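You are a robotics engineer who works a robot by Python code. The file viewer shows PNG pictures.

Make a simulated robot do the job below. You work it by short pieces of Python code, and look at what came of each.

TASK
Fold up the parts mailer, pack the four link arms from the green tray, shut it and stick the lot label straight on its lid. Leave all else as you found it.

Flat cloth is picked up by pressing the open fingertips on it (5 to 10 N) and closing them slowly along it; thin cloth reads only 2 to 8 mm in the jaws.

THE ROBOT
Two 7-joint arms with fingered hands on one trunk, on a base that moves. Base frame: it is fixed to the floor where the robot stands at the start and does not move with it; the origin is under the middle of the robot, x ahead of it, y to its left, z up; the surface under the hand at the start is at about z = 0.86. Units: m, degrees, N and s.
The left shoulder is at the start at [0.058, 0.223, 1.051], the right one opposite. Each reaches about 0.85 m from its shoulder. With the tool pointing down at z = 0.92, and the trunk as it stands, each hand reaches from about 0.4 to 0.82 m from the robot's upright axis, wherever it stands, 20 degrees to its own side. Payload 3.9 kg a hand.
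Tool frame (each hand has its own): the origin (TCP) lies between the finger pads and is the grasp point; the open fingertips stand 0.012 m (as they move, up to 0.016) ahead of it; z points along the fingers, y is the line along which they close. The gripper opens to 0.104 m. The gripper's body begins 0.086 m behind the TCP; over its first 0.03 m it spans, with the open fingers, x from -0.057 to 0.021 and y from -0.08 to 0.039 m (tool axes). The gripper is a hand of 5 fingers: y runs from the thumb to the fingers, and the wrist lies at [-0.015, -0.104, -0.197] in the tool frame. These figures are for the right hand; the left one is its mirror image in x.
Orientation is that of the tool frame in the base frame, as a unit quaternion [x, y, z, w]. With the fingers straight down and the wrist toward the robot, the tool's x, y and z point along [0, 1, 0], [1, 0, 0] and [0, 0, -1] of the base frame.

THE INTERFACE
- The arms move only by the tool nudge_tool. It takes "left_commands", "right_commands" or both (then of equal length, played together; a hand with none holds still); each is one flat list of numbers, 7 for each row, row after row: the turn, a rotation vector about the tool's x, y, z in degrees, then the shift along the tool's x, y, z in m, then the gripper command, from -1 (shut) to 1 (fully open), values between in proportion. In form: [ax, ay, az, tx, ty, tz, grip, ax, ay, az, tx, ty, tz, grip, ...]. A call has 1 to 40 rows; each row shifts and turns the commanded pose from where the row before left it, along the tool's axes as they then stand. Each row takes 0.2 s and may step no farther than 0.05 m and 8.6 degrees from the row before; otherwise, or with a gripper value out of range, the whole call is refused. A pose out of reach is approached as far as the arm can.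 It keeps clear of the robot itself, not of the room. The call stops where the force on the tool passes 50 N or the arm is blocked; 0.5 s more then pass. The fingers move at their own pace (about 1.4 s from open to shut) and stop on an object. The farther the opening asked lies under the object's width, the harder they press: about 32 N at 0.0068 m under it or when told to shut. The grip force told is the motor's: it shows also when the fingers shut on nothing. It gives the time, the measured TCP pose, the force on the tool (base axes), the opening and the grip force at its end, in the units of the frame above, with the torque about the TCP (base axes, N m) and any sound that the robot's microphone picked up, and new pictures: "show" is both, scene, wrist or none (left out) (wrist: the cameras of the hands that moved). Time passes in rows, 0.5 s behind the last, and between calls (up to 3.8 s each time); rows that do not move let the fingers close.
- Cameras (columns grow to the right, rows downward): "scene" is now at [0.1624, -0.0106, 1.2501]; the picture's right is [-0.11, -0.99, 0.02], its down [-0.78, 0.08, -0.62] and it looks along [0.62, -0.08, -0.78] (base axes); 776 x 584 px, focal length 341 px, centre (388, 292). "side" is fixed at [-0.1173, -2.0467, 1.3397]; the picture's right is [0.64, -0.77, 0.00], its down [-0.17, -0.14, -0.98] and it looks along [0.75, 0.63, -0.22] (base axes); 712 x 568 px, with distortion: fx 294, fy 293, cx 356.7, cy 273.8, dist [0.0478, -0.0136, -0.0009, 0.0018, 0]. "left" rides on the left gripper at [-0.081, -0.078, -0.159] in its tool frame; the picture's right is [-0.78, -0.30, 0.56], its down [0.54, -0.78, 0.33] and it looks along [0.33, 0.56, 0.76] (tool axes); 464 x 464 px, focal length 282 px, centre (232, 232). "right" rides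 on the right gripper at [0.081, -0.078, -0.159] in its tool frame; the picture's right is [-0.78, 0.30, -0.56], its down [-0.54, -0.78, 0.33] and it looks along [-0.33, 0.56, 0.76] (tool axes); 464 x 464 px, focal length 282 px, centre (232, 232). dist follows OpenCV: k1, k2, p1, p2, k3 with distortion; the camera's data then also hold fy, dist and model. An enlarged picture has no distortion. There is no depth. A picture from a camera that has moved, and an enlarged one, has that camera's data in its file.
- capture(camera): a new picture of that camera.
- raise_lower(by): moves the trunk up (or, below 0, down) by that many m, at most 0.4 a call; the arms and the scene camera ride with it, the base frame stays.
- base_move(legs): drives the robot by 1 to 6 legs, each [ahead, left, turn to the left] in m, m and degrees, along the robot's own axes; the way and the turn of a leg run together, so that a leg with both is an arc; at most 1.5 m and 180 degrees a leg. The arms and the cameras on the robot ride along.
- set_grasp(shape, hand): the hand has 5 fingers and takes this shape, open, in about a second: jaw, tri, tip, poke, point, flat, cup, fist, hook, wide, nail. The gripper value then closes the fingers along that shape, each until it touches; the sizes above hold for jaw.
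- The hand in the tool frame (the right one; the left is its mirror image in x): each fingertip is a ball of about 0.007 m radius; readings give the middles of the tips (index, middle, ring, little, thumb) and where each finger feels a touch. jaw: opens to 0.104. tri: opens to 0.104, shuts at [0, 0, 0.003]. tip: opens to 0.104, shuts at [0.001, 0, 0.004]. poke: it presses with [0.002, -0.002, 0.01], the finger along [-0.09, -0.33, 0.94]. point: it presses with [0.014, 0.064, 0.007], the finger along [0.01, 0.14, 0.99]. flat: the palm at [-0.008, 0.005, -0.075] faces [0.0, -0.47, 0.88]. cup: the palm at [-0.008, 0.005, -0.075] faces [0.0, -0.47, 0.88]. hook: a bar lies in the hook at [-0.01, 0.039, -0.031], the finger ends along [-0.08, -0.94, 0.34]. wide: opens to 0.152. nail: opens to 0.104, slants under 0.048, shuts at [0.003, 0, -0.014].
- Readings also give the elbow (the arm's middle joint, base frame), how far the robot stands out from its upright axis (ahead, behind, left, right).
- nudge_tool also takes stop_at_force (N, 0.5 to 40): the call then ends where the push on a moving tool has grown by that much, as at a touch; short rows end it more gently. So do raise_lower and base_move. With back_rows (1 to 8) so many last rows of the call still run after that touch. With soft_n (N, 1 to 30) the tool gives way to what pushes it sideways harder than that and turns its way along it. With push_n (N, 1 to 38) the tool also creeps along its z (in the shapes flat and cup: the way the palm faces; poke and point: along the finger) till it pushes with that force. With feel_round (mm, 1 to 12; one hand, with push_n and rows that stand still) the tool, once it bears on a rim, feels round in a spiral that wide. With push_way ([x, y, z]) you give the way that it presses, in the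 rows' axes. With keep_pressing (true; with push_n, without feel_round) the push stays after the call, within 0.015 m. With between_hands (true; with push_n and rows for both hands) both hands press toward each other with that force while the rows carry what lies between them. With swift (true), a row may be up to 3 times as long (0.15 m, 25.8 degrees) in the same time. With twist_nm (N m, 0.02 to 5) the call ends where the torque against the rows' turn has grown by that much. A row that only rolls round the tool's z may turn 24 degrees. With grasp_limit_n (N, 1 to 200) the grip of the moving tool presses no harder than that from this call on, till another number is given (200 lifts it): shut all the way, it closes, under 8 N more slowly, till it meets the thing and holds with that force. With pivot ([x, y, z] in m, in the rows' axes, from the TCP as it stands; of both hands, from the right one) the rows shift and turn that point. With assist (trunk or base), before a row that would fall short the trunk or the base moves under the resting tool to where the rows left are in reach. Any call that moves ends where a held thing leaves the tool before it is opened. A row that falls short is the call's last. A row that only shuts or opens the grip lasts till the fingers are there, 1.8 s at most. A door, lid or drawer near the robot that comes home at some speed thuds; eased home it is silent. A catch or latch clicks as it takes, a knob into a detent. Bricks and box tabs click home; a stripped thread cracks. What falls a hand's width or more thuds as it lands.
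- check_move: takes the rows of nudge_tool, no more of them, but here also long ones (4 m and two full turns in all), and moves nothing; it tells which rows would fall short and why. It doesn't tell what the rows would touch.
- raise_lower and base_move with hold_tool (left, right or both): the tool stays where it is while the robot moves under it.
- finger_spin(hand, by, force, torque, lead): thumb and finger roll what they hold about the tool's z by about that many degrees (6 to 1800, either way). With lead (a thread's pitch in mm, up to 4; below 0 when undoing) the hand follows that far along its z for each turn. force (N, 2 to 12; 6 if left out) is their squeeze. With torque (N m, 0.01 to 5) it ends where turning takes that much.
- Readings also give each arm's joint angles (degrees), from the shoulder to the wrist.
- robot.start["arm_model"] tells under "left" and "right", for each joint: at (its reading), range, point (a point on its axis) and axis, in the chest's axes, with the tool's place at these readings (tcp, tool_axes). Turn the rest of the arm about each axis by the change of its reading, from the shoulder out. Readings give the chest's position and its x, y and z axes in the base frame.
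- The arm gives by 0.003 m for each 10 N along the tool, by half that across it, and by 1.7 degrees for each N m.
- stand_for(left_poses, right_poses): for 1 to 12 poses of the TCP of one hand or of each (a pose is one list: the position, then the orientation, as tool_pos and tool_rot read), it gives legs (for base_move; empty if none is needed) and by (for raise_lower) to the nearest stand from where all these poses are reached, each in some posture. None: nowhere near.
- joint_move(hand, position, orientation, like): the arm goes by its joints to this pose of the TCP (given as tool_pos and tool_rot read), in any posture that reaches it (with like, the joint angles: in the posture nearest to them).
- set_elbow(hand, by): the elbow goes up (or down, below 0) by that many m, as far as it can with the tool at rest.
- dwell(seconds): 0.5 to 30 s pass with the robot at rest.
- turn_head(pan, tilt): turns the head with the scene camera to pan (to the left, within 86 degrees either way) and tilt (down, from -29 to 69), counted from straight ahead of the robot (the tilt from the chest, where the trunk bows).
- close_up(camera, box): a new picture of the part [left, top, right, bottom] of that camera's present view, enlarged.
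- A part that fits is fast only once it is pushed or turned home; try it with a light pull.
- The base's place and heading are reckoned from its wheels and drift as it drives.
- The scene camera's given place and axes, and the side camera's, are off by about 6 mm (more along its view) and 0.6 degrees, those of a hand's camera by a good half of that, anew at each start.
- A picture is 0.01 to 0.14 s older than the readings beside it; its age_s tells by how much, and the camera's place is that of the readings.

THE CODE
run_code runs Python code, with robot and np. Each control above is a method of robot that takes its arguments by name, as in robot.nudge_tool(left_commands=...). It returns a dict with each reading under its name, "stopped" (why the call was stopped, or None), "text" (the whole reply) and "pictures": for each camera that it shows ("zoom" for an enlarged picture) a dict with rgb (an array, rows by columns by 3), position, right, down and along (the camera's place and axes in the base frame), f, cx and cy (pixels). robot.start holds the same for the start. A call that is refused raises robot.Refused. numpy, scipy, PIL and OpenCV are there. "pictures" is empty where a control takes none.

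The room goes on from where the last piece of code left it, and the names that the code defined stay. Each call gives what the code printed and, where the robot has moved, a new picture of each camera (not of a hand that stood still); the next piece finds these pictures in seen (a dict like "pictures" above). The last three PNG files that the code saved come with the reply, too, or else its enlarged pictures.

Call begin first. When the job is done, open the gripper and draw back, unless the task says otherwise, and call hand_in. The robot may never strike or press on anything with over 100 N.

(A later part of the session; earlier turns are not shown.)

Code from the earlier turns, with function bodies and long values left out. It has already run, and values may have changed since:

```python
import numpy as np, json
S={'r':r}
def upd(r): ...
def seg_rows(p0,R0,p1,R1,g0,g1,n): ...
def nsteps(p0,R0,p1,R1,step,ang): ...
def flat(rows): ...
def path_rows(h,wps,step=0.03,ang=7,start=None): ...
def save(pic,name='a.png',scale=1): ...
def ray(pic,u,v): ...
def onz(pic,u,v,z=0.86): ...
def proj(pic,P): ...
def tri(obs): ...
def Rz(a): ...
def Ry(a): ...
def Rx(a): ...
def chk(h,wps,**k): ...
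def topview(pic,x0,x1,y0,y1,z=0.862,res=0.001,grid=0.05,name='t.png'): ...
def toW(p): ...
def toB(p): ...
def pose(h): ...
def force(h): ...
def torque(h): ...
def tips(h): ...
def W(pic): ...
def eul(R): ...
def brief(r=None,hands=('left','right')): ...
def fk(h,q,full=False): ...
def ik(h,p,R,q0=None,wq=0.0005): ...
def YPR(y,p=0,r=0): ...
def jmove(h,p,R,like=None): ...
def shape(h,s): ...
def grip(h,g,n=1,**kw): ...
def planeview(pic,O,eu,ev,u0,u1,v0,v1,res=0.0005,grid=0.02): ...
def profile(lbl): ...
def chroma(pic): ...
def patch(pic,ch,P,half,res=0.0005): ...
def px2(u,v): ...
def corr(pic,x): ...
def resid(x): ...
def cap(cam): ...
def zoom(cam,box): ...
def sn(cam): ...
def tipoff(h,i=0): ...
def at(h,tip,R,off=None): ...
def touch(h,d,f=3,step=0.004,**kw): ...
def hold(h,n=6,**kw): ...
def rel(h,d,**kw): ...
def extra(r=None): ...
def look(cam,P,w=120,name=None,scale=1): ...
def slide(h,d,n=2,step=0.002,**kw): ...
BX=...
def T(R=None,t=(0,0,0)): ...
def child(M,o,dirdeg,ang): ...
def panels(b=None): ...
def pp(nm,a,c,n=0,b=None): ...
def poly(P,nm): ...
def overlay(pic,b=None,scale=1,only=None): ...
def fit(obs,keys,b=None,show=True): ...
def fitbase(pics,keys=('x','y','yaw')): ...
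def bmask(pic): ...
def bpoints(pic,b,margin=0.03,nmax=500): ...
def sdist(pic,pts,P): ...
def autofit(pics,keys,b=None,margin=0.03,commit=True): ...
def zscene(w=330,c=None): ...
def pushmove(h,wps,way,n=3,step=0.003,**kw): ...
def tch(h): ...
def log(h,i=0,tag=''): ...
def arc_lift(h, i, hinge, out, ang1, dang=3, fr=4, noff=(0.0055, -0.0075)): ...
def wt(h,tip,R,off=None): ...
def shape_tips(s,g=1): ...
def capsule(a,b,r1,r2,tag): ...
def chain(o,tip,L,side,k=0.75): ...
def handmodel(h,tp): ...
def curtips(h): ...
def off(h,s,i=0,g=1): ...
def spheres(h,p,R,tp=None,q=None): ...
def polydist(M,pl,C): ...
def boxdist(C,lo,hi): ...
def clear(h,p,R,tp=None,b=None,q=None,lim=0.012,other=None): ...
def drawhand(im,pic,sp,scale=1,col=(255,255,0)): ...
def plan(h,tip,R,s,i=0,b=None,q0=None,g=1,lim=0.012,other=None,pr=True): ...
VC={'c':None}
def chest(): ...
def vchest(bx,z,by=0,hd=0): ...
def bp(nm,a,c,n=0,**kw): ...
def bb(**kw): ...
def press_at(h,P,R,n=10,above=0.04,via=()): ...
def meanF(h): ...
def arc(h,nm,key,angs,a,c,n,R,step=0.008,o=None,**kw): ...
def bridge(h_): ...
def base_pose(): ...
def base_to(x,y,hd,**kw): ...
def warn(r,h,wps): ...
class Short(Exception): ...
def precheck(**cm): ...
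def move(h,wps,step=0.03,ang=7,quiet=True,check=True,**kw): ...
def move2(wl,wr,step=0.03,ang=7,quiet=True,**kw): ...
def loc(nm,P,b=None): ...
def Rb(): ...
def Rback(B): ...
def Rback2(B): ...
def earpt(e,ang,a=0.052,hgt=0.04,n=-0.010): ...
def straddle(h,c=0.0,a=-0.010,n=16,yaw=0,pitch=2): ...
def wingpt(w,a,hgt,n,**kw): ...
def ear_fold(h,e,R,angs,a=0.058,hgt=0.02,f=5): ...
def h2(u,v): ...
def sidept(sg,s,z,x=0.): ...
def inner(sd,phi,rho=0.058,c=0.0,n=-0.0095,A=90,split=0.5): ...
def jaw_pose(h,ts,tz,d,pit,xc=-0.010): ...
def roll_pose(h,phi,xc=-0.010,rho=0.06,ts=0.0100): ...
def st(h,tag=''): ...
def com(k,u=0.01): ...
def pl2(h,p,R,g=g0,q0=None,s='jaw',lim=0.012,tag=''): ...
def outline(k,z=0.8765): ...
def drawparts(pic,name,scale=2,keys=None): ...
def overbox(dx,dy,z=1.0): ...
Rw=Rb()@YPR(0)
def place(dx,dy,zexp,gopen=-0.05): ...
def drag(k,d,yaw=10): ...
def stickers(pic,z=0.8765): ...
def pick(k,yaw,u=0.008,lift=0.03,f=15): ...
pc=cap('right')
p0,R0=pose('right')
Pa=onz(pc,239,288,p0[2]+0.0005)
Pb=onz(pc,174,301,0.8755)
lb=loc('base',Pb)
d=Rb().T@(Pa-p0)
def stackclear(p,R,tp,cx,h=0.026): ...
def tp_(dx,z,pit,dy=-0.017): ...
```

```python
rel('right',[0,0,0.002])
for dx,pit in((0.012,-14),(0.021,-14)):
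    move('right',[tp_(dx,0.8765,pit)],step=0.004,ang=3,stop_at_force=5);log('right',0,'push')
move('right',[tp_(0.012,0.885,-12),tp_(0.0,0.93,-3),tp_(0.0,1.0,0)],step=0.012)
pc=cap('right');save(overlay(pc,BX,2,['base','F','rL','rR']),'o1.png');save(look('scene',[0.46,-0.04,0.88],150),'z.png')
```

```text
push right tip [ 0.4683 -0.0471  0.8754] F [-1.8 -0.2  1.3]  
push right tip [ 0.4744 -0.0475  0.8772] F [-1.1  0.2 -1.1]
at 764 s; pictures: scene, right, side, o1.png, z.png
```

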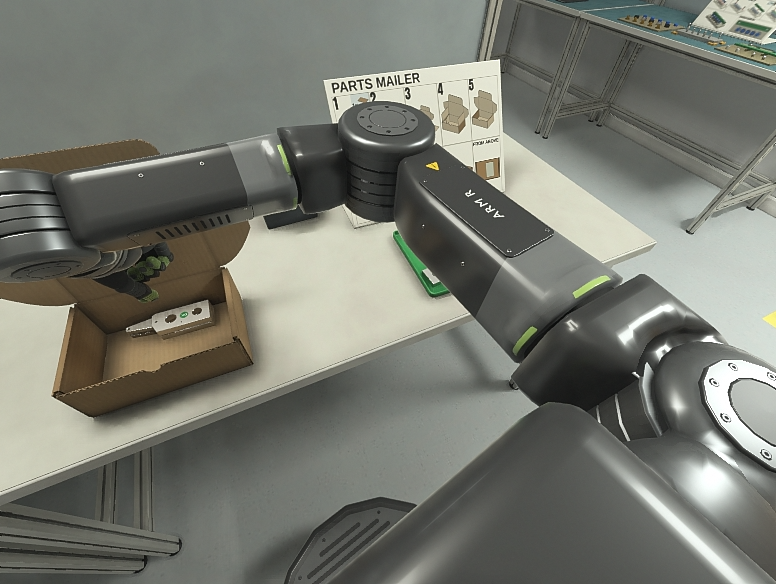

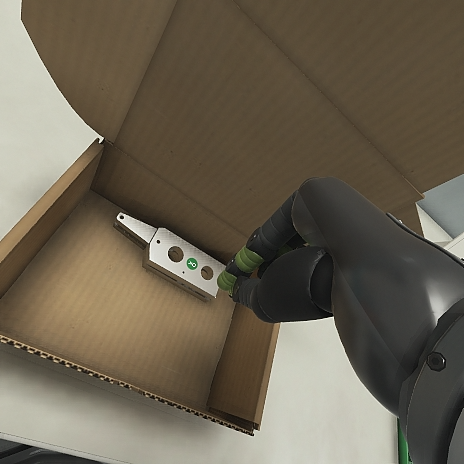

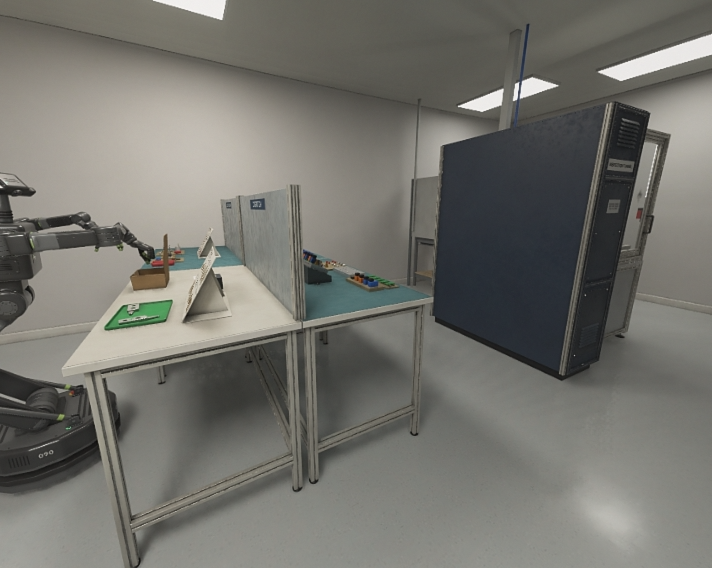

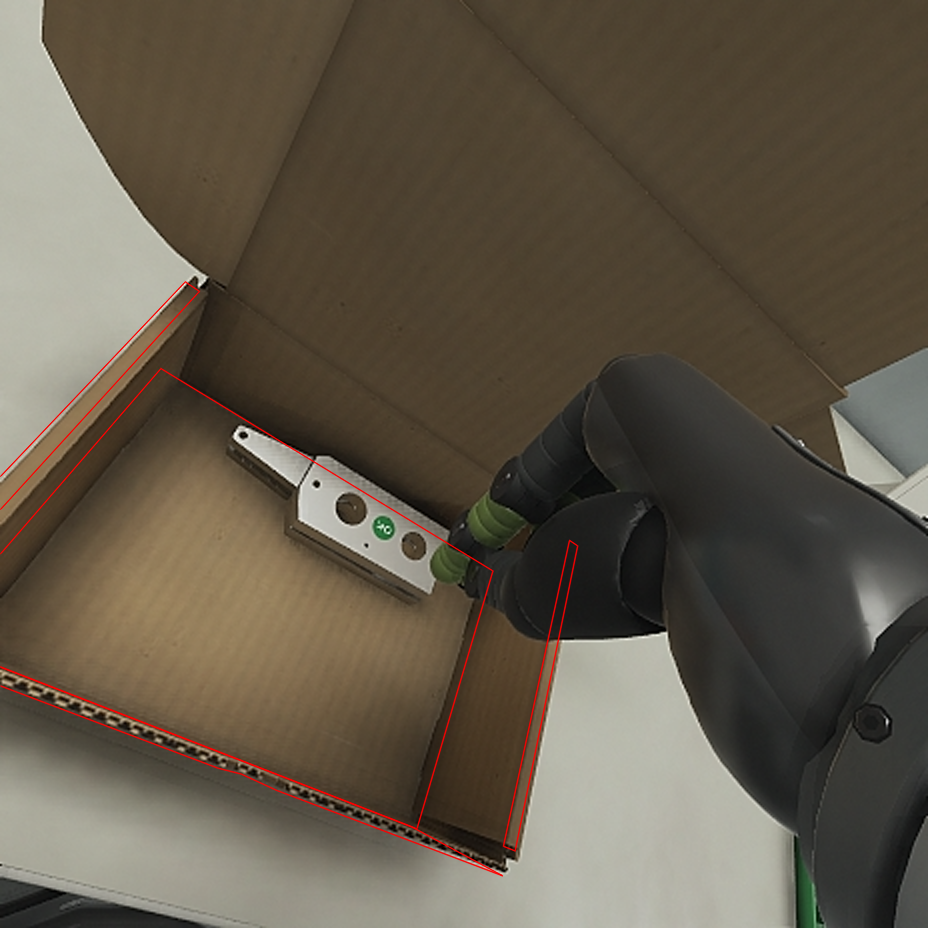

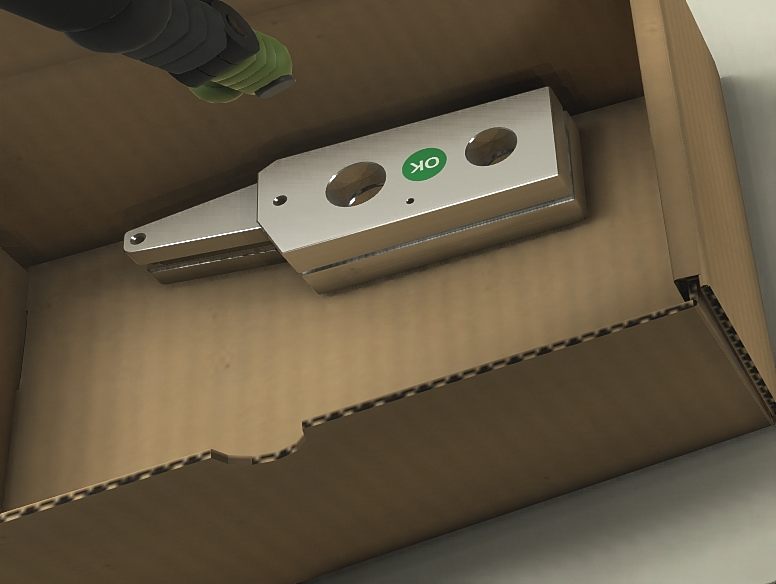

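```python
print(loc('base',onz(pc,*h2(383,527),0.8885)),loc('base',onz(pc,*h2(297,511),0.8885)),loc('base',onz(pc,*h2(428,594),0.8885)))
move('right',[((0.44,-0.25,1.0),Rw),((0.42,-0.5,0.99),YPR(5))],step=0.035)
shape('right','jaw')
pick('D',4.9)
move('right',[((0.42,-0.53,0.99),YPR(3)),((0.43,-0.25,1.0),Rw),(overbox(-0.015,0.017),Rw)],step=0.025,ang=6)
log('right',1)
```

```text
[ 0.0497 -0.0253  0.0265] [0.0326 0.0205 0.0265] [ 0.0283 -0.0653  0.0265]
above [-0.001  -0.0003  0.0235]
down right tip [ 0.4621 -0.5581  0.8723] F [-0.4 -0.8  0.8]  c1:[-1.   3.5 -8.3] stopped in row 8 (right hand): the force on the tool changed
grip right tip [ 0.4495 -0.5589  0.8722] F [-0.2  0.3  0.8]  c0:[-2.2  0.4 -1.4] c1:[-5.2  0.4 -1.1] c2:[-4.  -0.4  0.4] c4:[5.3 1.9 0.1] 
[ 0.4245 -0.5497  0.8761] 
lift right tip [ 0.449  -0.5608  0.9029] F [ 0.1 -0.2 -1.6]  c0:[-5.  -0.5 -0.3] c1:[-5.2 -0.   0.2] c2:[-4.1 -0.6 -0.1] c4:[5.1 1.1 0.4] 
 right tip [ 0.4658 -0.0209  0.9931] F [-0.7  0.2 -2. ]  c0:[-4.9  1.4  0.7] c1:[-5.1 -0.2 -0.4] c2:[-6.1 -0.2  0.1] c4:[5.3 0.1 0.4]
at 785 s; pictures: scene, right, side
```

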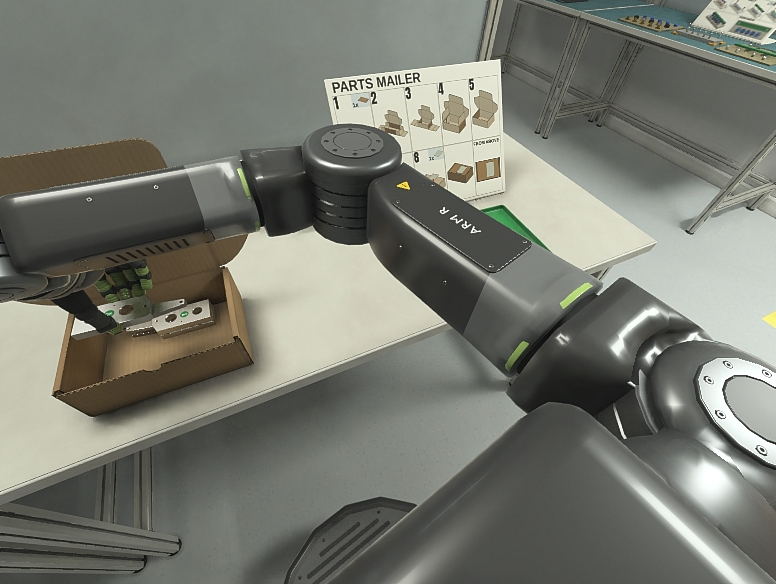

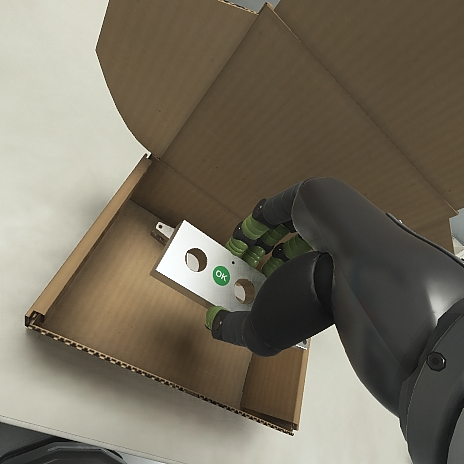

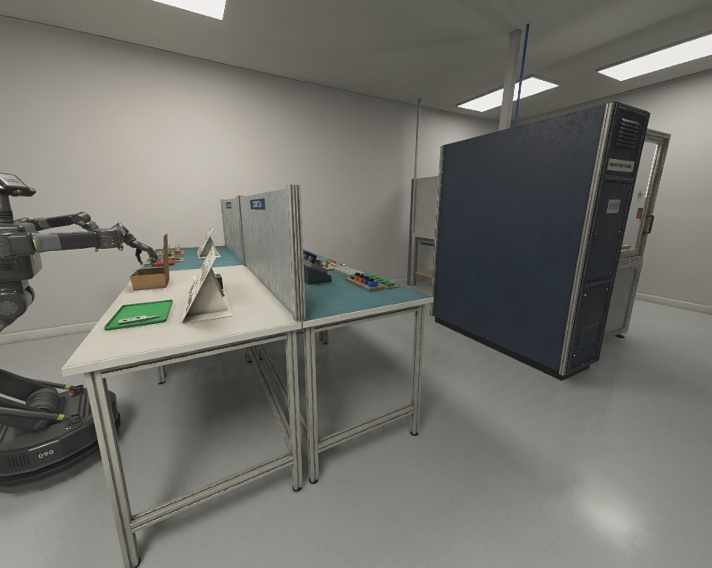

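```python
place(-0.022,0.02,0.875,gopen=-0.08)
pc=cap('right');save(pc,'o1.png',2)
move('right',[((0.43,-0.25,1.0),Rw),((0.42,-0.5,1.0),YPR(35)),((0.44,-0.70,0.99),YPR(95),0.15)],step=0.035)
pick('C',100.3)
save(look('scene',pose('right')[0],100),'z.png')
```

```text
set right tip [ 0.4596 -0.0219  0.8729] F [ 0.5 -0.7 -0.1]  c0:[-4.8  1.5 -0.9] c1:[-5.5  0.6 -0.1] c2:[-3.7 -0.5 -0.6] c4:[ 2.4  1.1 -0.4] stopped in row 11 (right hand): the force on the tool change
[ 0.4353 -0.0098  0.8757]
open right tip [ 0.4653 -0.0213  0.8717] F [-0.8  0.7  0. ]  
  !! right off target by 0.007 None
above [-0.0008  0.0003  0.023 ]
down right tip [ 0.4547 -0.6894  0.8742] F [ 0.1 -0.1  0.3]  stopped in row 8 (right hand): the force on the tool changed
grip right tip [ 0.4561 -0.7012  0.8741] F [ 0.4 -0.6 -0.1]  c0:[ 0.7 -6.4 -0.2] c1:[ 1.6 -5.7 -0. ] c2:[ 1.  -5.   0.3] c4:[-0.4  5.6  0.8] 
[ 0.4499 -0.7274  0.8779] 
lift right tip [ 0.4546 -0.7004  0.9036] F [ 0.1  0.4 -0.4]  c0:[ 0.6 -5.   0.8] c1:[ 0.9 -5.2 -0.5] c2:[ 0.3 -4.9  0.6] c4:[-1.5  4.7  0.4]
at 812 s; pictures: scene, right, side, o1.png, z.png
```

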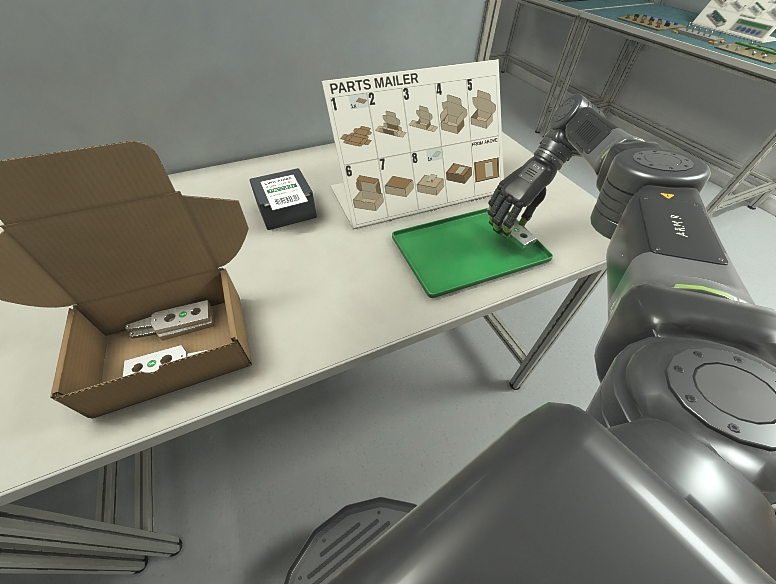

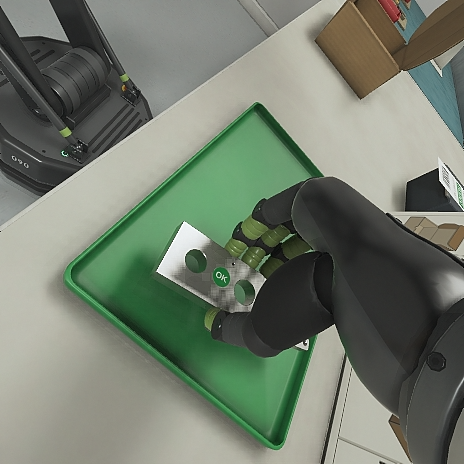

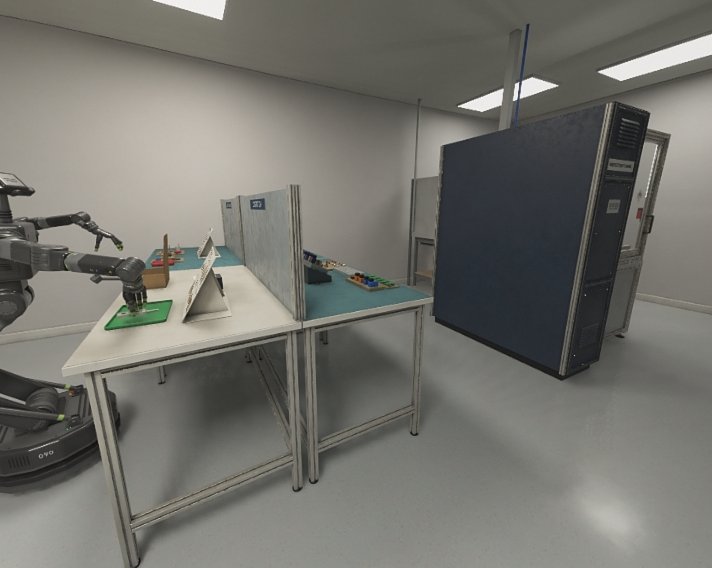

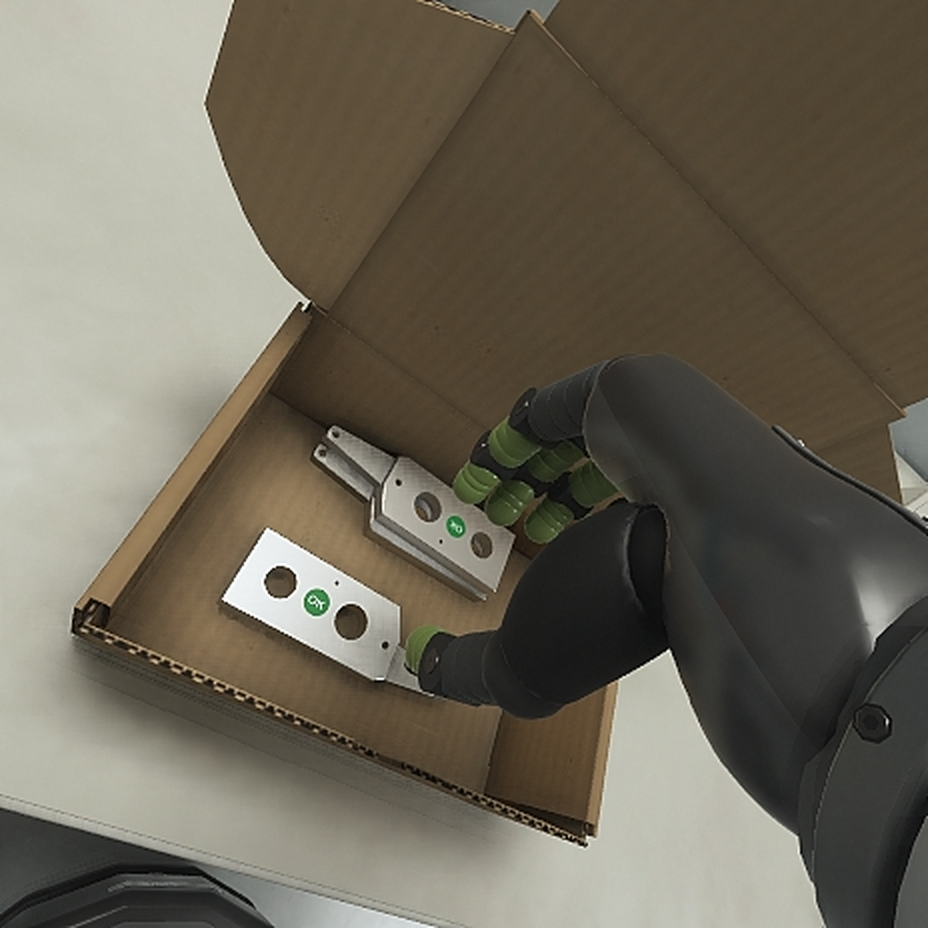

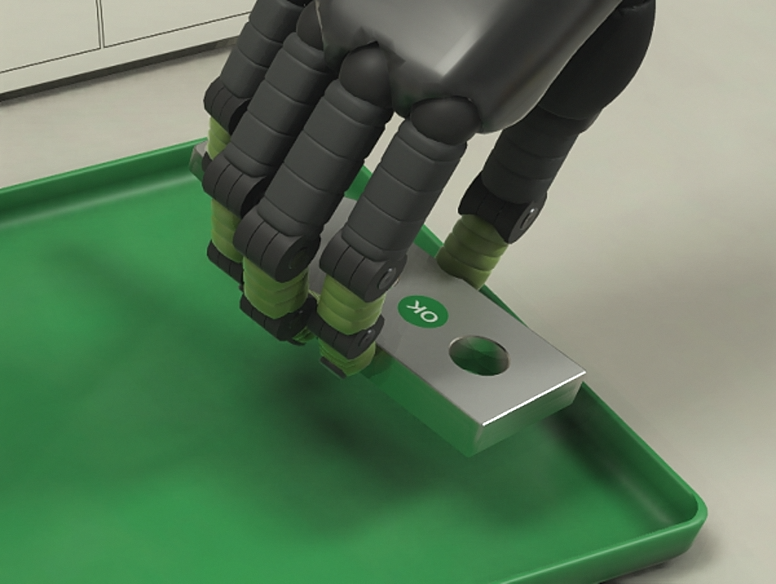

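```python
ld=loc('base',onz(pc,*h2(316,601),0.8755));print(ld)
move('right',[((0.44,-0.70,0.99),YPR(95)),((0.43,-0.45,1.0),YPR(30)),((0.43,-0.25,1.0),Rw),(overbox(-0.02,0.02),Rw)],step=0.025,ang=6)
pc=cap('right');p0,R0=pose('right');log('right',1)
Pa=onz(pc,221,277,p0[2]-0.001);d=Rb().T@(Pa-p0);print(d,ld[:2]-d[:2])
save(pc,'o1.png',2)
```

```text
[-0.022   0.0283  0.0135]
 right tip [ 0.4618 -0.0193  0.993 ] F [ 1.1  0.2 -1. ]  c0:[-3.8  0.5  1. ] c1:[-6.7  0.3  0.6] c2:[-5.5  1.3 -1.4] c4:[5.  0.6 0.4] 
[-0.0021  0.0057 -0.001 ] [-0.0199  0.0226]
at 820 s; pictures: scene, right, side, o1.png
```

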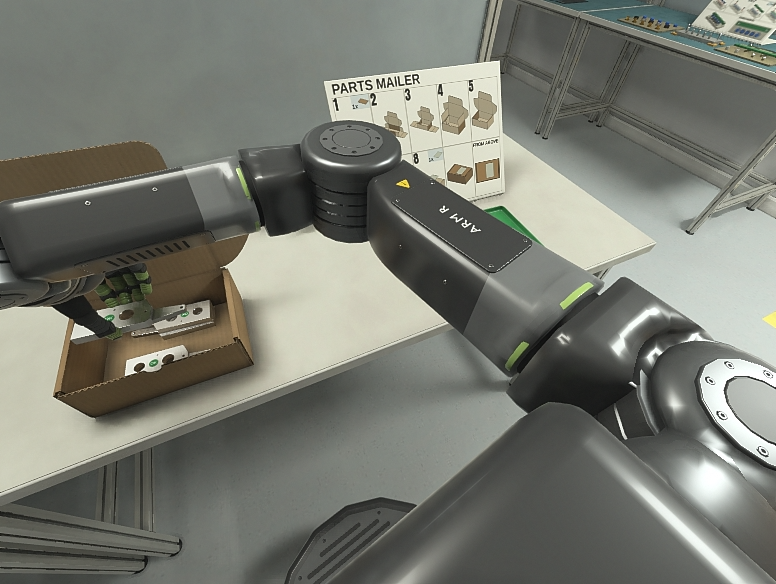

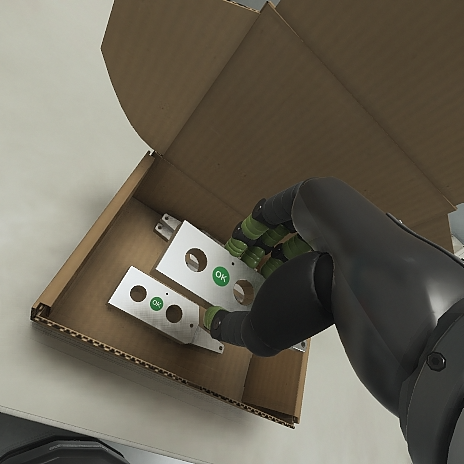

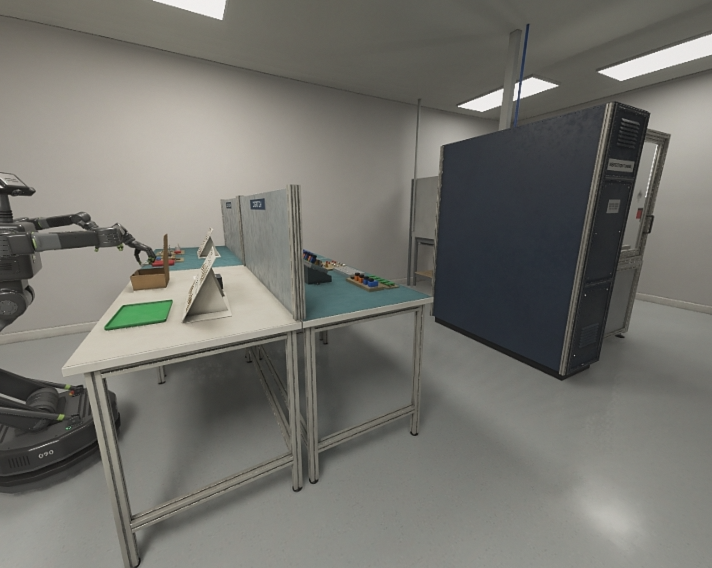

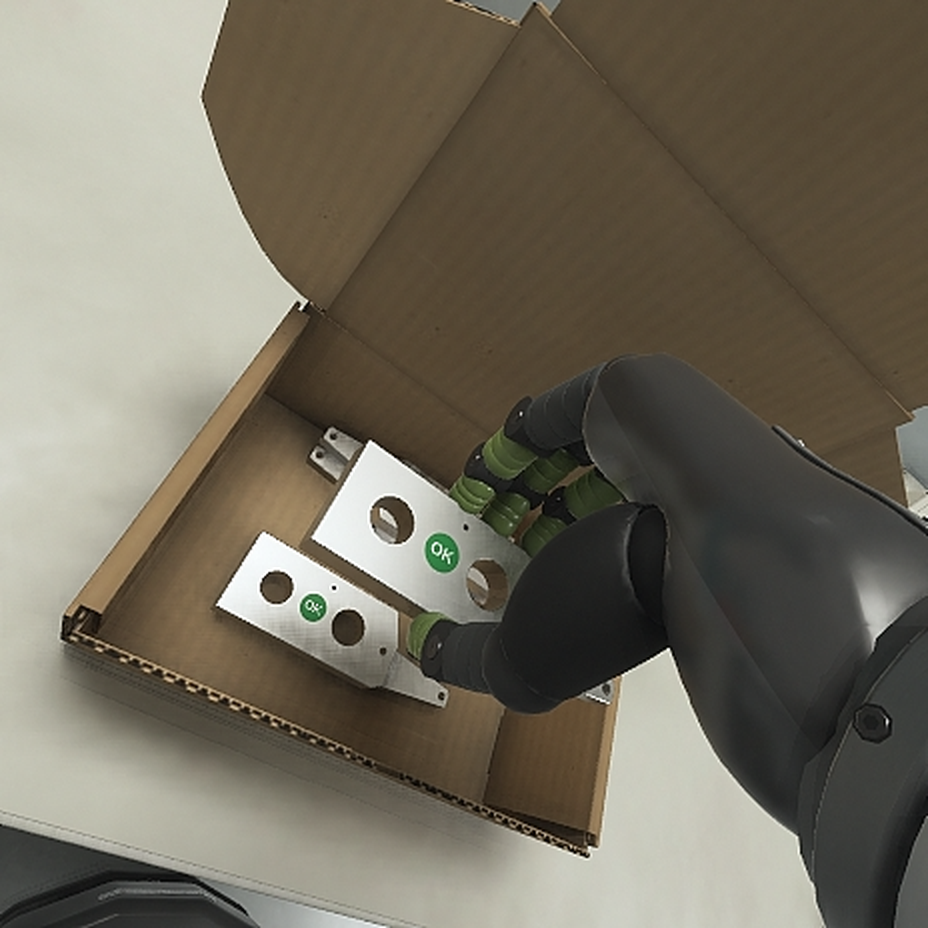

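```python
place(-0.019,0.022,0.889,gopen=-0.08)
move('right',[((0.40,-0.25,1.03),Rw)],step=0.035)
save(look('scene',[0.46,-0.04,0.88],170),'z.png')
```

```text
set right tip [ 0.4621 -0.0174  0.8838] F [ 0.4 -0.7 -1.4]  c0:[-5.3  0.5  0.4] c1:[-5.2  0.1  0.3] c2:[-5.9  0.1 -1.6] c4:[ 4.7 -0.8 -0.4] stopped in row 11 (right hand): the force on the tool change
[ 0.4376 -0.0059  0.8877]
open right tip [ 0.4672 -0.0194  0.8839] F [ 0.3 -0.2 -0.6]
at 833 s; pictures: scene, right, side, z.png
```

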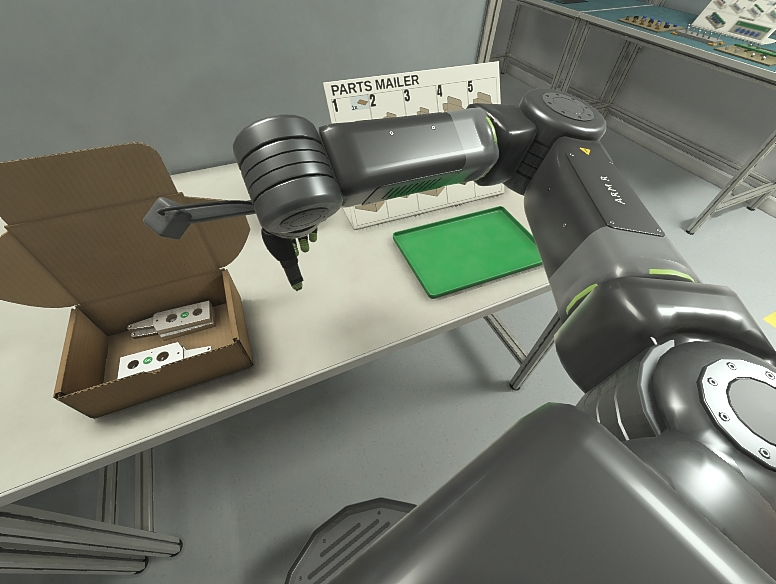

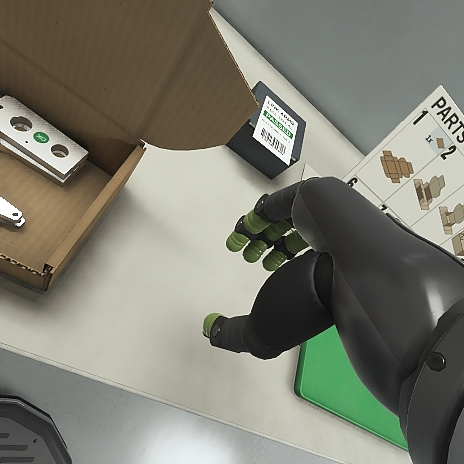

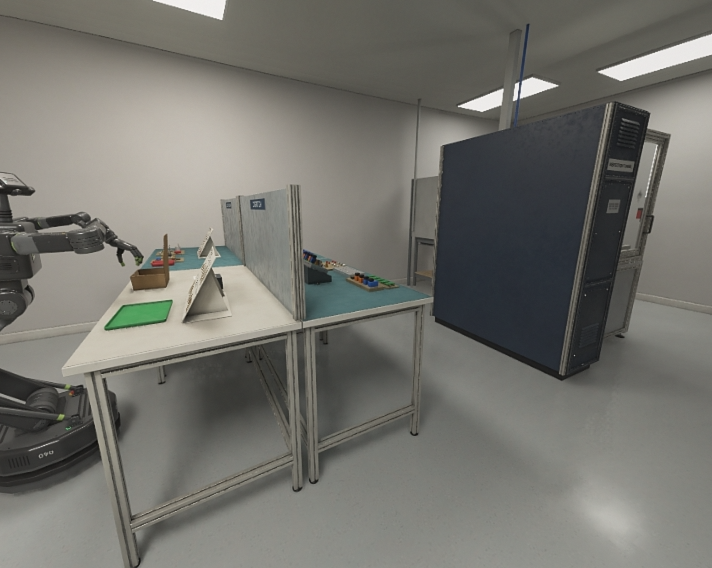

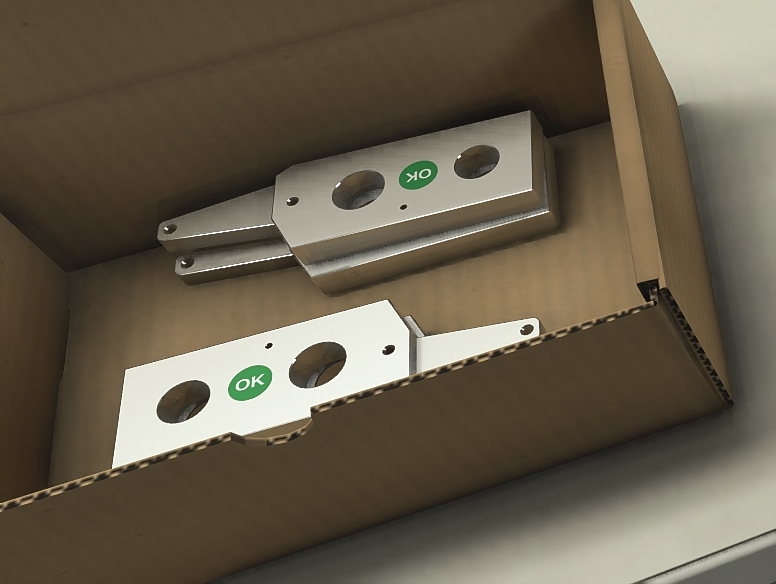

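```python
print(BX)
def wing_pose(h,w,ang,hh=0.034,a=0.10,skew=0,b=None):
    b=dict(b or BX);b[w]=ang
    M,_=panels(b)[w];ex=M[:3,0];n=M[:3,2]   # ex outward along wing, n inside normal
    L=panels(b)['lid'][0];up=L[:3,0]
    P=M[:3,3]+ex*hh+up*a
    z=-up;y=-n;x=np.cross(y,z);R=np.stack([x,y,z],1)@Rz(skew)
    return P-R@np.array([0,0,0.003]),R
for st_ in [(-0.03,1.25,-0.03,0),(0.0,1.3,-0.03,0),(0.0,1.25,-0.03,0)]:
    vchest(*st_);print(st_);q=[100,30,-90,80,70,-80,60]
    for ang in(0,35,70,105):
        p,R=wing_pose('right','wR',ang);q,ep,er=ik('right',p,R,q)
        print(ang,p.round(3),eul(R),q.round().astype(int),round(ep,3),round(er),{k:v for k,v in clear('right',p,R,shape_tips('jaw',-1),bb(wR=ang),q,0.015).items() if k!='wR'})
VC['c']=None
```

```text
{'x': np.float64(0.455238695160571), 'y': np.float64(-0.03072193115128284), 'z': 0.862, 'yaw': np.float64(-1.8205645288436327), 'pitch': 0, 'roll': 0, 'F': 85, 'B': 85.5, 'lid': 0, 'tuck': np.float64(0.013889106032724655), 'wL': np.float64(15.646712440343665), 'wR': np.float64(6.218222829627069), 'eFL': 90, 'eFR': 90, 'eBL': 90, 'eBR': 90, 'sL': 90, 'sR': 90, 'rL': 90, 'rR': 90, 'iL': 90, 'iR': 90}
(-0.03, 1.25, -0.03, 0)
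0 [ 0.542 -0.173  1.046] [-1.8  4.5 -0. ] [ 91  34 -94  88  64 -70  61] 0.0 0 {}
35 [ 0.523 -0.166  1.048] [-36.9   3.7  -2.6] [ 93  24 -96  86  61 -93  97] 0.0 0 {}
70 [ 0.511 -0.15   1.049] [-71.9   1.5  -4.2] [  92   12  -95   69   68 -112  123] 0.0 0 {}
105 [ 0.51  -0.129  1.049] [-106.8   -1.2   -4.3] [  97   -6 -116   37   98 -114  142] 0.0 0 {'lid': 't1:7 t2:10 t3:14', 'tuck': 'palm:0 wrist:2 t1:7'}
(0.0, 1.3, -0.03, 0)
0 [ 0.542 -0.173  1.046] [-1.8  4.5 -0. ] [ 84  35 -97  91  59 -67  67] 0.0 0 {}
35 [ 0.523 -0.166  1.048] [-36.9   3.7  -2.6] [ 85  26 -97  89  57 -91 102] 0.0 0 {}
70 [ 0.511 -0.15   1.049] [-71.9   1.5  -4.2] [  83   13  -96   73   65 -110  128] 0.0 0 {}
105 [ 0.51  -0.129  1.049] [-106.8   -1.2   -4.3] [  87   -2 -107   45   88 -114  149] 0.0 0 {'lid': 't1:7 t2:10 t3:14', 'tuck': 'palm:0 wrist:2 t1:7'}
(0.0, 1.25, -0.03, 0)
0 [ 0.542 -0.173  1.046] [-1.8  4.5 -0. ] [ 92  37 -94  96  63 -73  66] 0.0 0 {}
35 [ 0.523 -0.166  1.048] [-36.9   3.7  -2.6] [ 93  27 -95  94  61 -96 101] 0.0 0 {}
70 [ 0.511 -0.15   1.049] [-71.9   1.5  -4.2] [  92   15  -95   78   70 -114  130] 0.0 0 {}
105 [ 0.51  -0.129  1.049] [-106.8   -1.2   -4.3] [  99    0 -114   53  100 -114  152] 0.0 0 {'lid': 't1:7 t2:10 t3:14', 'tuck': 'palm:0 wrist:2 t1:7'}
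at 833 s; pictures: none, as the robot has not moved
```

```python
def wing_pose(h,w,ang,hh=0.036,a=0.10,tilt=28,b=None,back=0.0):
    b=dict(b or BX);b[w]=ang
    Pn=panels(b);M=Pn[w][0];ex=M[:3,0];n=M[:3,2];up=Pn['lid'][0][:3,0]
    P=M[:3,3]+ex*hh+up*a;t=np.radians(tilt)
    z=-(up*np.cos(t)+ex*np.sin(t));y=-n;x=np.cross(y,z);R=np.stack([x,y,z],1)
    return P-R@np.array([0,0,0.003+back]),R
for st_ in [(-0.03,1.22,-0.03,0),(-0.06,1.25,-0.03,0)]:
    vchest(*st_);print(st_);q=[100,30,-90,80,70,-80,60]
    for ang in(0,35,70,105):
        p,R=wing_pose('right','wR',ang);q,ep,er=ik('right',p,R,q)
        print(ang,p.round(3),eul(R),q.round().astype(int),round(ep,3),round(er),{k:v for k,v in clear('right',p,R,shape_tips('jaw',-1),bb(wR=ang),q,0.015).items() if k!='wR'})
    print([loc('wR',p+R@t).round(3) for t in shape_tips('jaw',-1)] if 0 else '')
VC['c']=None
p,R=wing_pose('right','wR',BX['wR']);print([loc('wR',p+R@t).round(3) for t in shape_tips('jaw',-1)])
```

```text
(-0.03, 1.22, -0.03, 0)
0 [ 0.542 -0.176  1.046] [-1.8  4.5 28. ] [ 86  47 -83  93  77 -53  61] 0.0 0 {}
35 [ 0.52  -0.169  1.047] [-36.9   3.7  25.4] [ 86  42 -84 107  50 -80 113] 0.0 0 {}
70 [ 0.507 -0.151  1.049] [-71.9   1.5  23.8] [  87   25  -85  100   49 -111  146] 0.0 0 {}
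105 [ 0.507 -0.128  1.049] [-106.8   -1.2   23.7] [ 101    3 -107   69   79 -114  171] 0.008 3 {}

(-0.06, 1.25, -0.03, 0)
0 [ 0.542 -0.176  1.046] [-1.8  4.5 28. ] [ 81  42 -83  81  78 -50  54] 0.0 0 {}
35 [ 0.52  -0.169  1.047] [-36.9   3.7  25.4] [ 81  38 -83  97  47 -75 109] 0.0 0 {}
70 [ 0.507 -0.151  1.049] [-71.9   1.5  23.8] [  81   22  -84   90   43 -106  141] 0.0 0 {}
105 [ 0.507 -0.128  1.049] [-106.8   -1.2   23.7] [  91    1 -100   60   66 -114  168] 0.0 0 {}

[array([ 0.03 ,  0.102, -0.007]), array([ 0.045,  0.094, -0.007]), array([ 0.061,  0.09 , -0.008]), array([ 0.08 ,  0.094, -0.01 ]), array([0.036, 0.1  , 0.008])]
at 833 s; pictures: none, as the robot has not moved
```

```python
move2([((0.22,0.16,1.06),YPR(-5),0)],[((0.36,-0.40,1.05),YPR(0),0)])
base_to(-0.06,-0.03,0)
r=upd(robot.raise_lower(by=1.25-S['r']['chest_position'][2] if 'chest_position' in S['r'] else 0.07))
upd(robot.turn_head(pan=0,tilt=42))
move2([((0.36,0.24,1.08),YPR(-20),0)],[((0.36,-0.30,1.08),YPR(20),0)])
brief();print([l for l in S['r']['text'].split('\n') if 'chest pos' in l])
ps=[look('scene',[0.48,-0.03,1.0],330),cap('left'),cap('right')]
autofit(ps,['x','y','yaw','B','lid','tuck','wL','wR'],margin=0.015)
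for i,p in enumerate(ps): save(overlay(p,BX,1.3 if i==0 else 2),'o%d.png'%i)
```

```text
base [-0.059 -0.028 -0.3  ] None
t 842.5 stopped: None
  left p [0.3585 0.2398 1.0794] ypr [-20.2   0.    0. ] F [-0.1 -0.7  0.1] T [-0.01 -0.    0.01] w 0.0522 ff 0.1 J [ 46  66 -32 124  68 -80  27]
  right p [ 0.3598 -0.3026  1.0803] ypr [19.9 -0.2 -0.1] F [ 0.   0.  -0.4] T [-0.04  0.01  0.  ] w 0.0511 ff 0.0 J [ 57  70 -45 124  70 -74  29]
['chest position: [-0.0456, 0.2609, 1.2477]']
x=0.4551 y=-0.0328 yaw=-1.8(0) B=85.4(1) lid=0.4(1) tuck=0.4(1) wL=14.2(1) wR=1.5(1) | med 0.66 [337, 337, 355]
at 843 s; pictures: scene, right, left, side, o0.png, o1.png, o2.png
```

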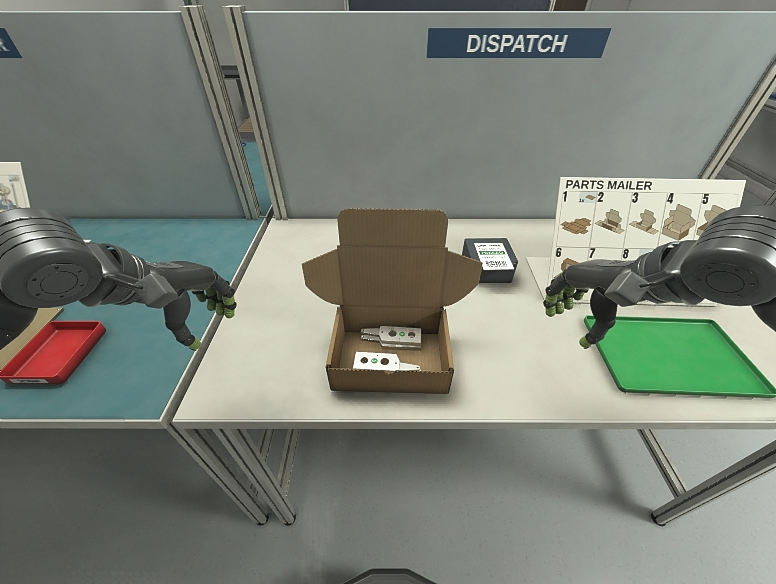

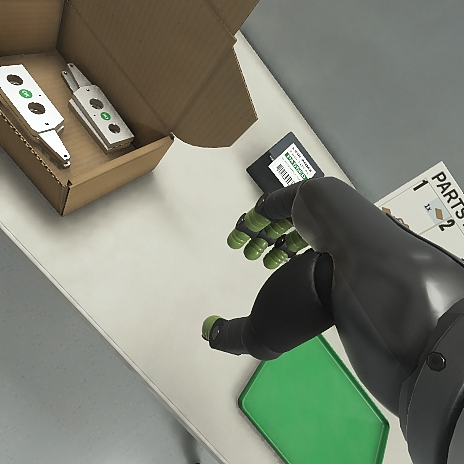

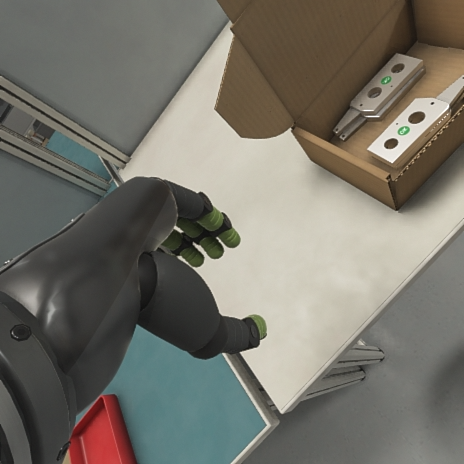

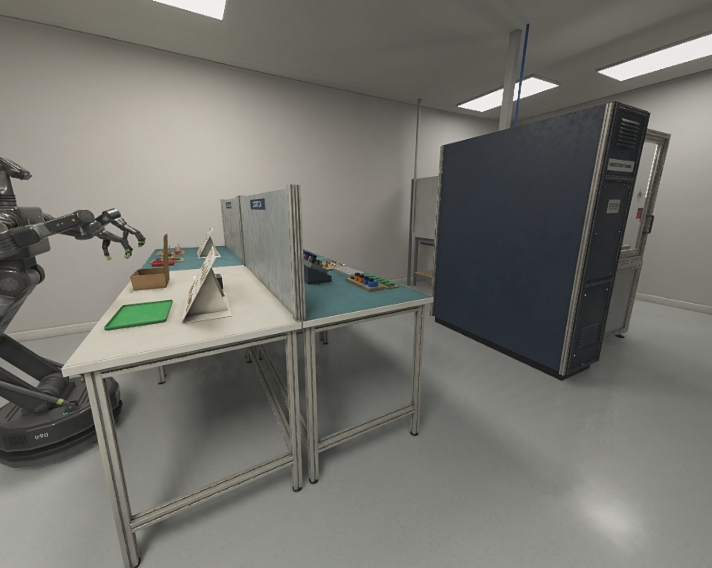

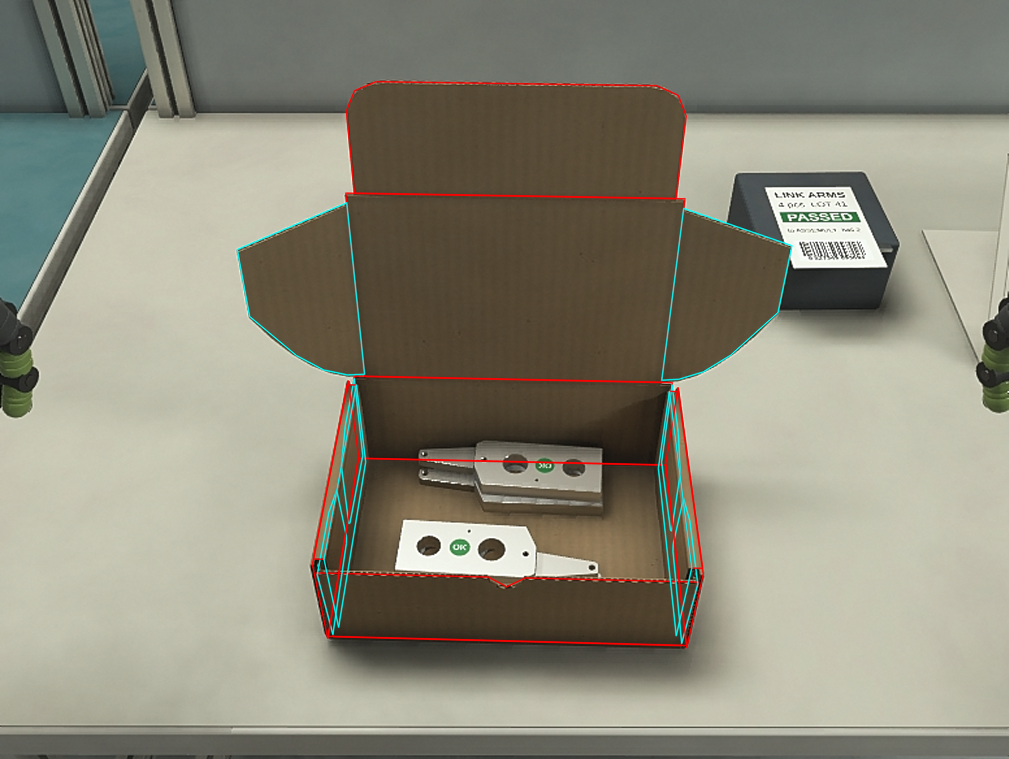

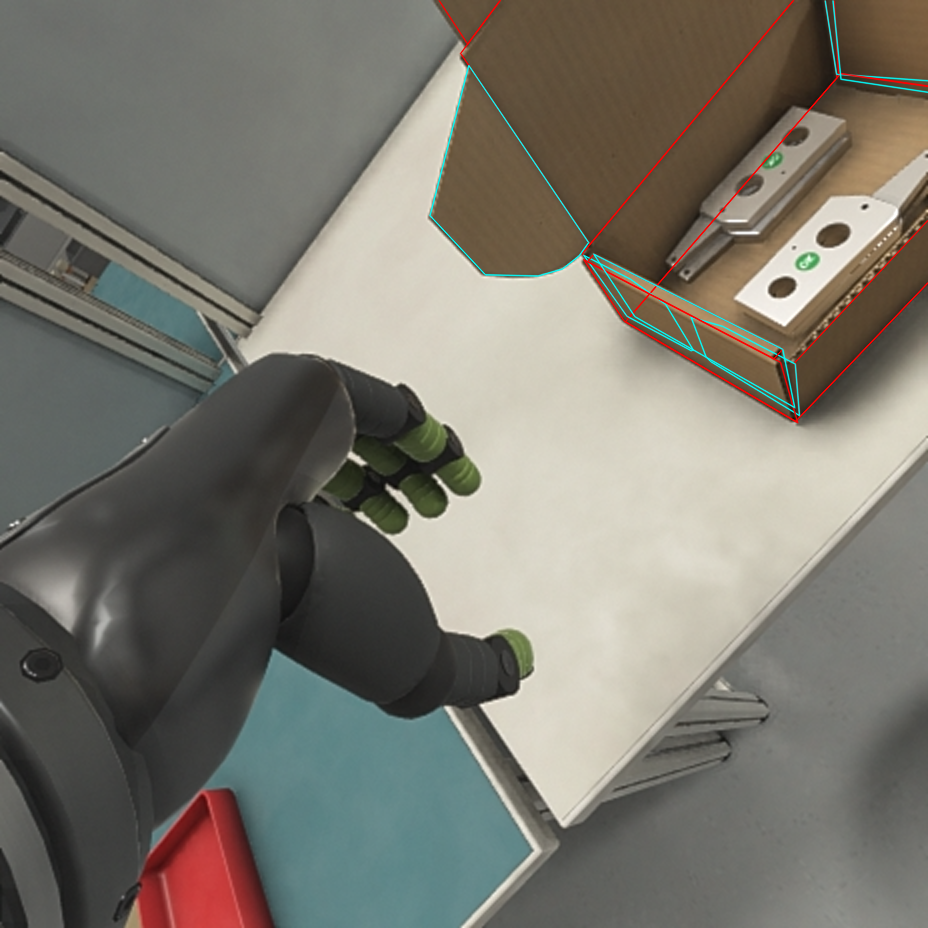

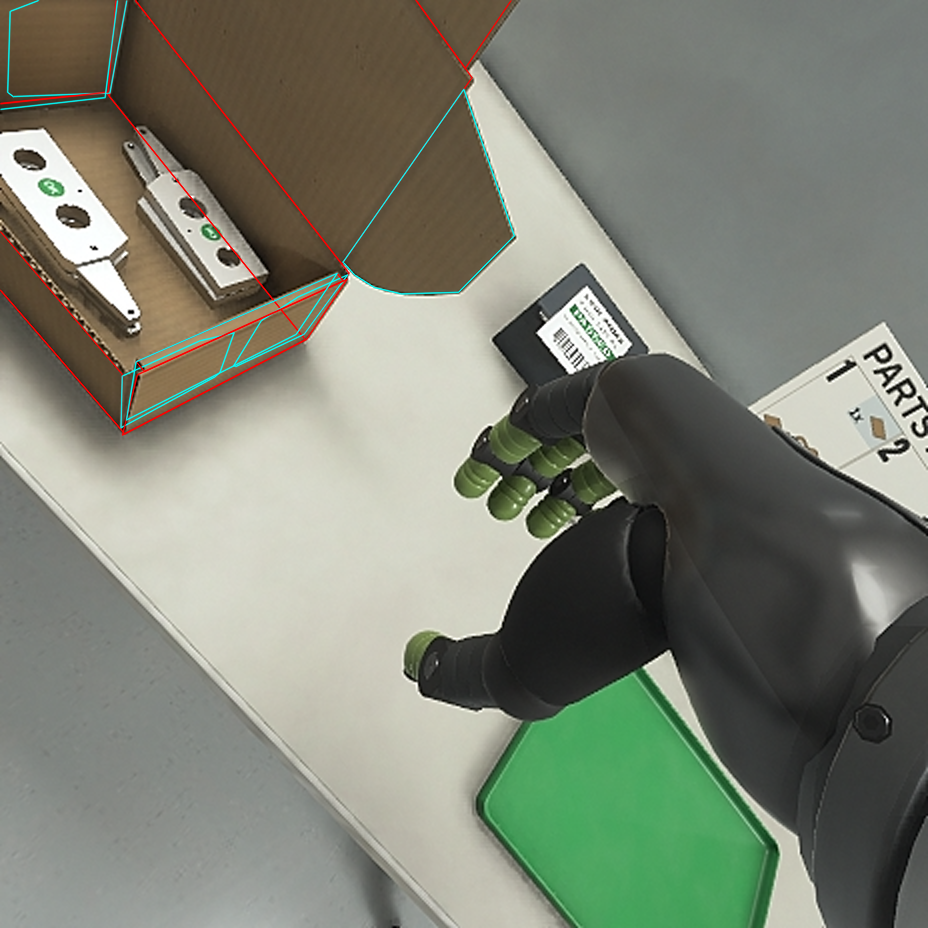

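```python
def wing_grab(h,w):
    a0=BX[w]
    p,R=wing_pose(h,w,a0,back=0.09,tilt=25);move(h,[(p,R,-0.2)])
    p,R=wing_pose(h,w,a0,back=0.04,tilt=25);move(h,[(p,R)],step=0.02)
    p,R=wing_pose(h,w,a0,tilt=25);move(h,[(p,R)],step=0.006,stop_at_force=3);log(h,1,'in')
    grip(h,-1,1,grasp_limit_n=22);log(h,1,'pinch')
def wing_turn(h,w,angs):
    for a in angs:
        r=move(h,[wing_pose(h,w,a-6,tilt=25),wing_pose(h,w,a,tilt=25)],step=0.006,ang=3,stop_at_force=7);log(h,1,a);print('   T',np.round(r[h+'_torque'],2) if h+'_torque' in r else [k for k in r if 'torq' in k])
        if r['stopped']: break
wing_grab('right','wR');wing_turn('right','wR',[15,30,45])
save(overlay(look('scene',[0.48,-0.03,1.0],300),bb(wR=45),1.3),'o0.png')
```

```text
in right tip [ 0.5666 -0.1883  1.0386] F [-0.3  0.6  0.5]  
pinch right tip [ 0.5415 -0.1869  1.0397] F [-0.3 -0.3  0.3]  c0:[-3.6  1.1 -0. ] c1:[-4.2  0.1  0.9] c2:[-5.6  0.7  1.4] c4:[ 5.2 -2.  -0.6] 
15 right tip [ 0.5347 -0.1861  1.0394] F [ 0.6 -0.1  2.8]  c0:[-4.7  1.5  0.7] c1:[-6.3  1.8 -0.6] c2:[-5.3  1.5  0.6] c4:[ 4.5 -1.4 -1.4] 
   T [-0.01 -0.06  0.09]
30 right tip [ 0.5199 -0.1822  1.0419] F [-0.1 -0.8  0.4]  c0:[-3.6  2.8 -0.2] c1:[-3.6  3.7 -0.5] c2:[-4.2  2.3  0.5] c4:[ 3.7 -2.3 -0.5] 
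   T [-0.02 -0.03  0.1 ]
45 right tip [ 0.512  -0.1749  1.041 ] F [-1.6 -2.2  4.4]  c0:[-2.6  3.   0.8] c1:[-4.8  3.5  0.4] c2:[-1.1  2.7 -0.8] c4:[ 3.3 -4.2 -0.4] 
   T [-0.07  0.    0.1 ]
at 855 s; pictures: scene, right, side, o0.png
```

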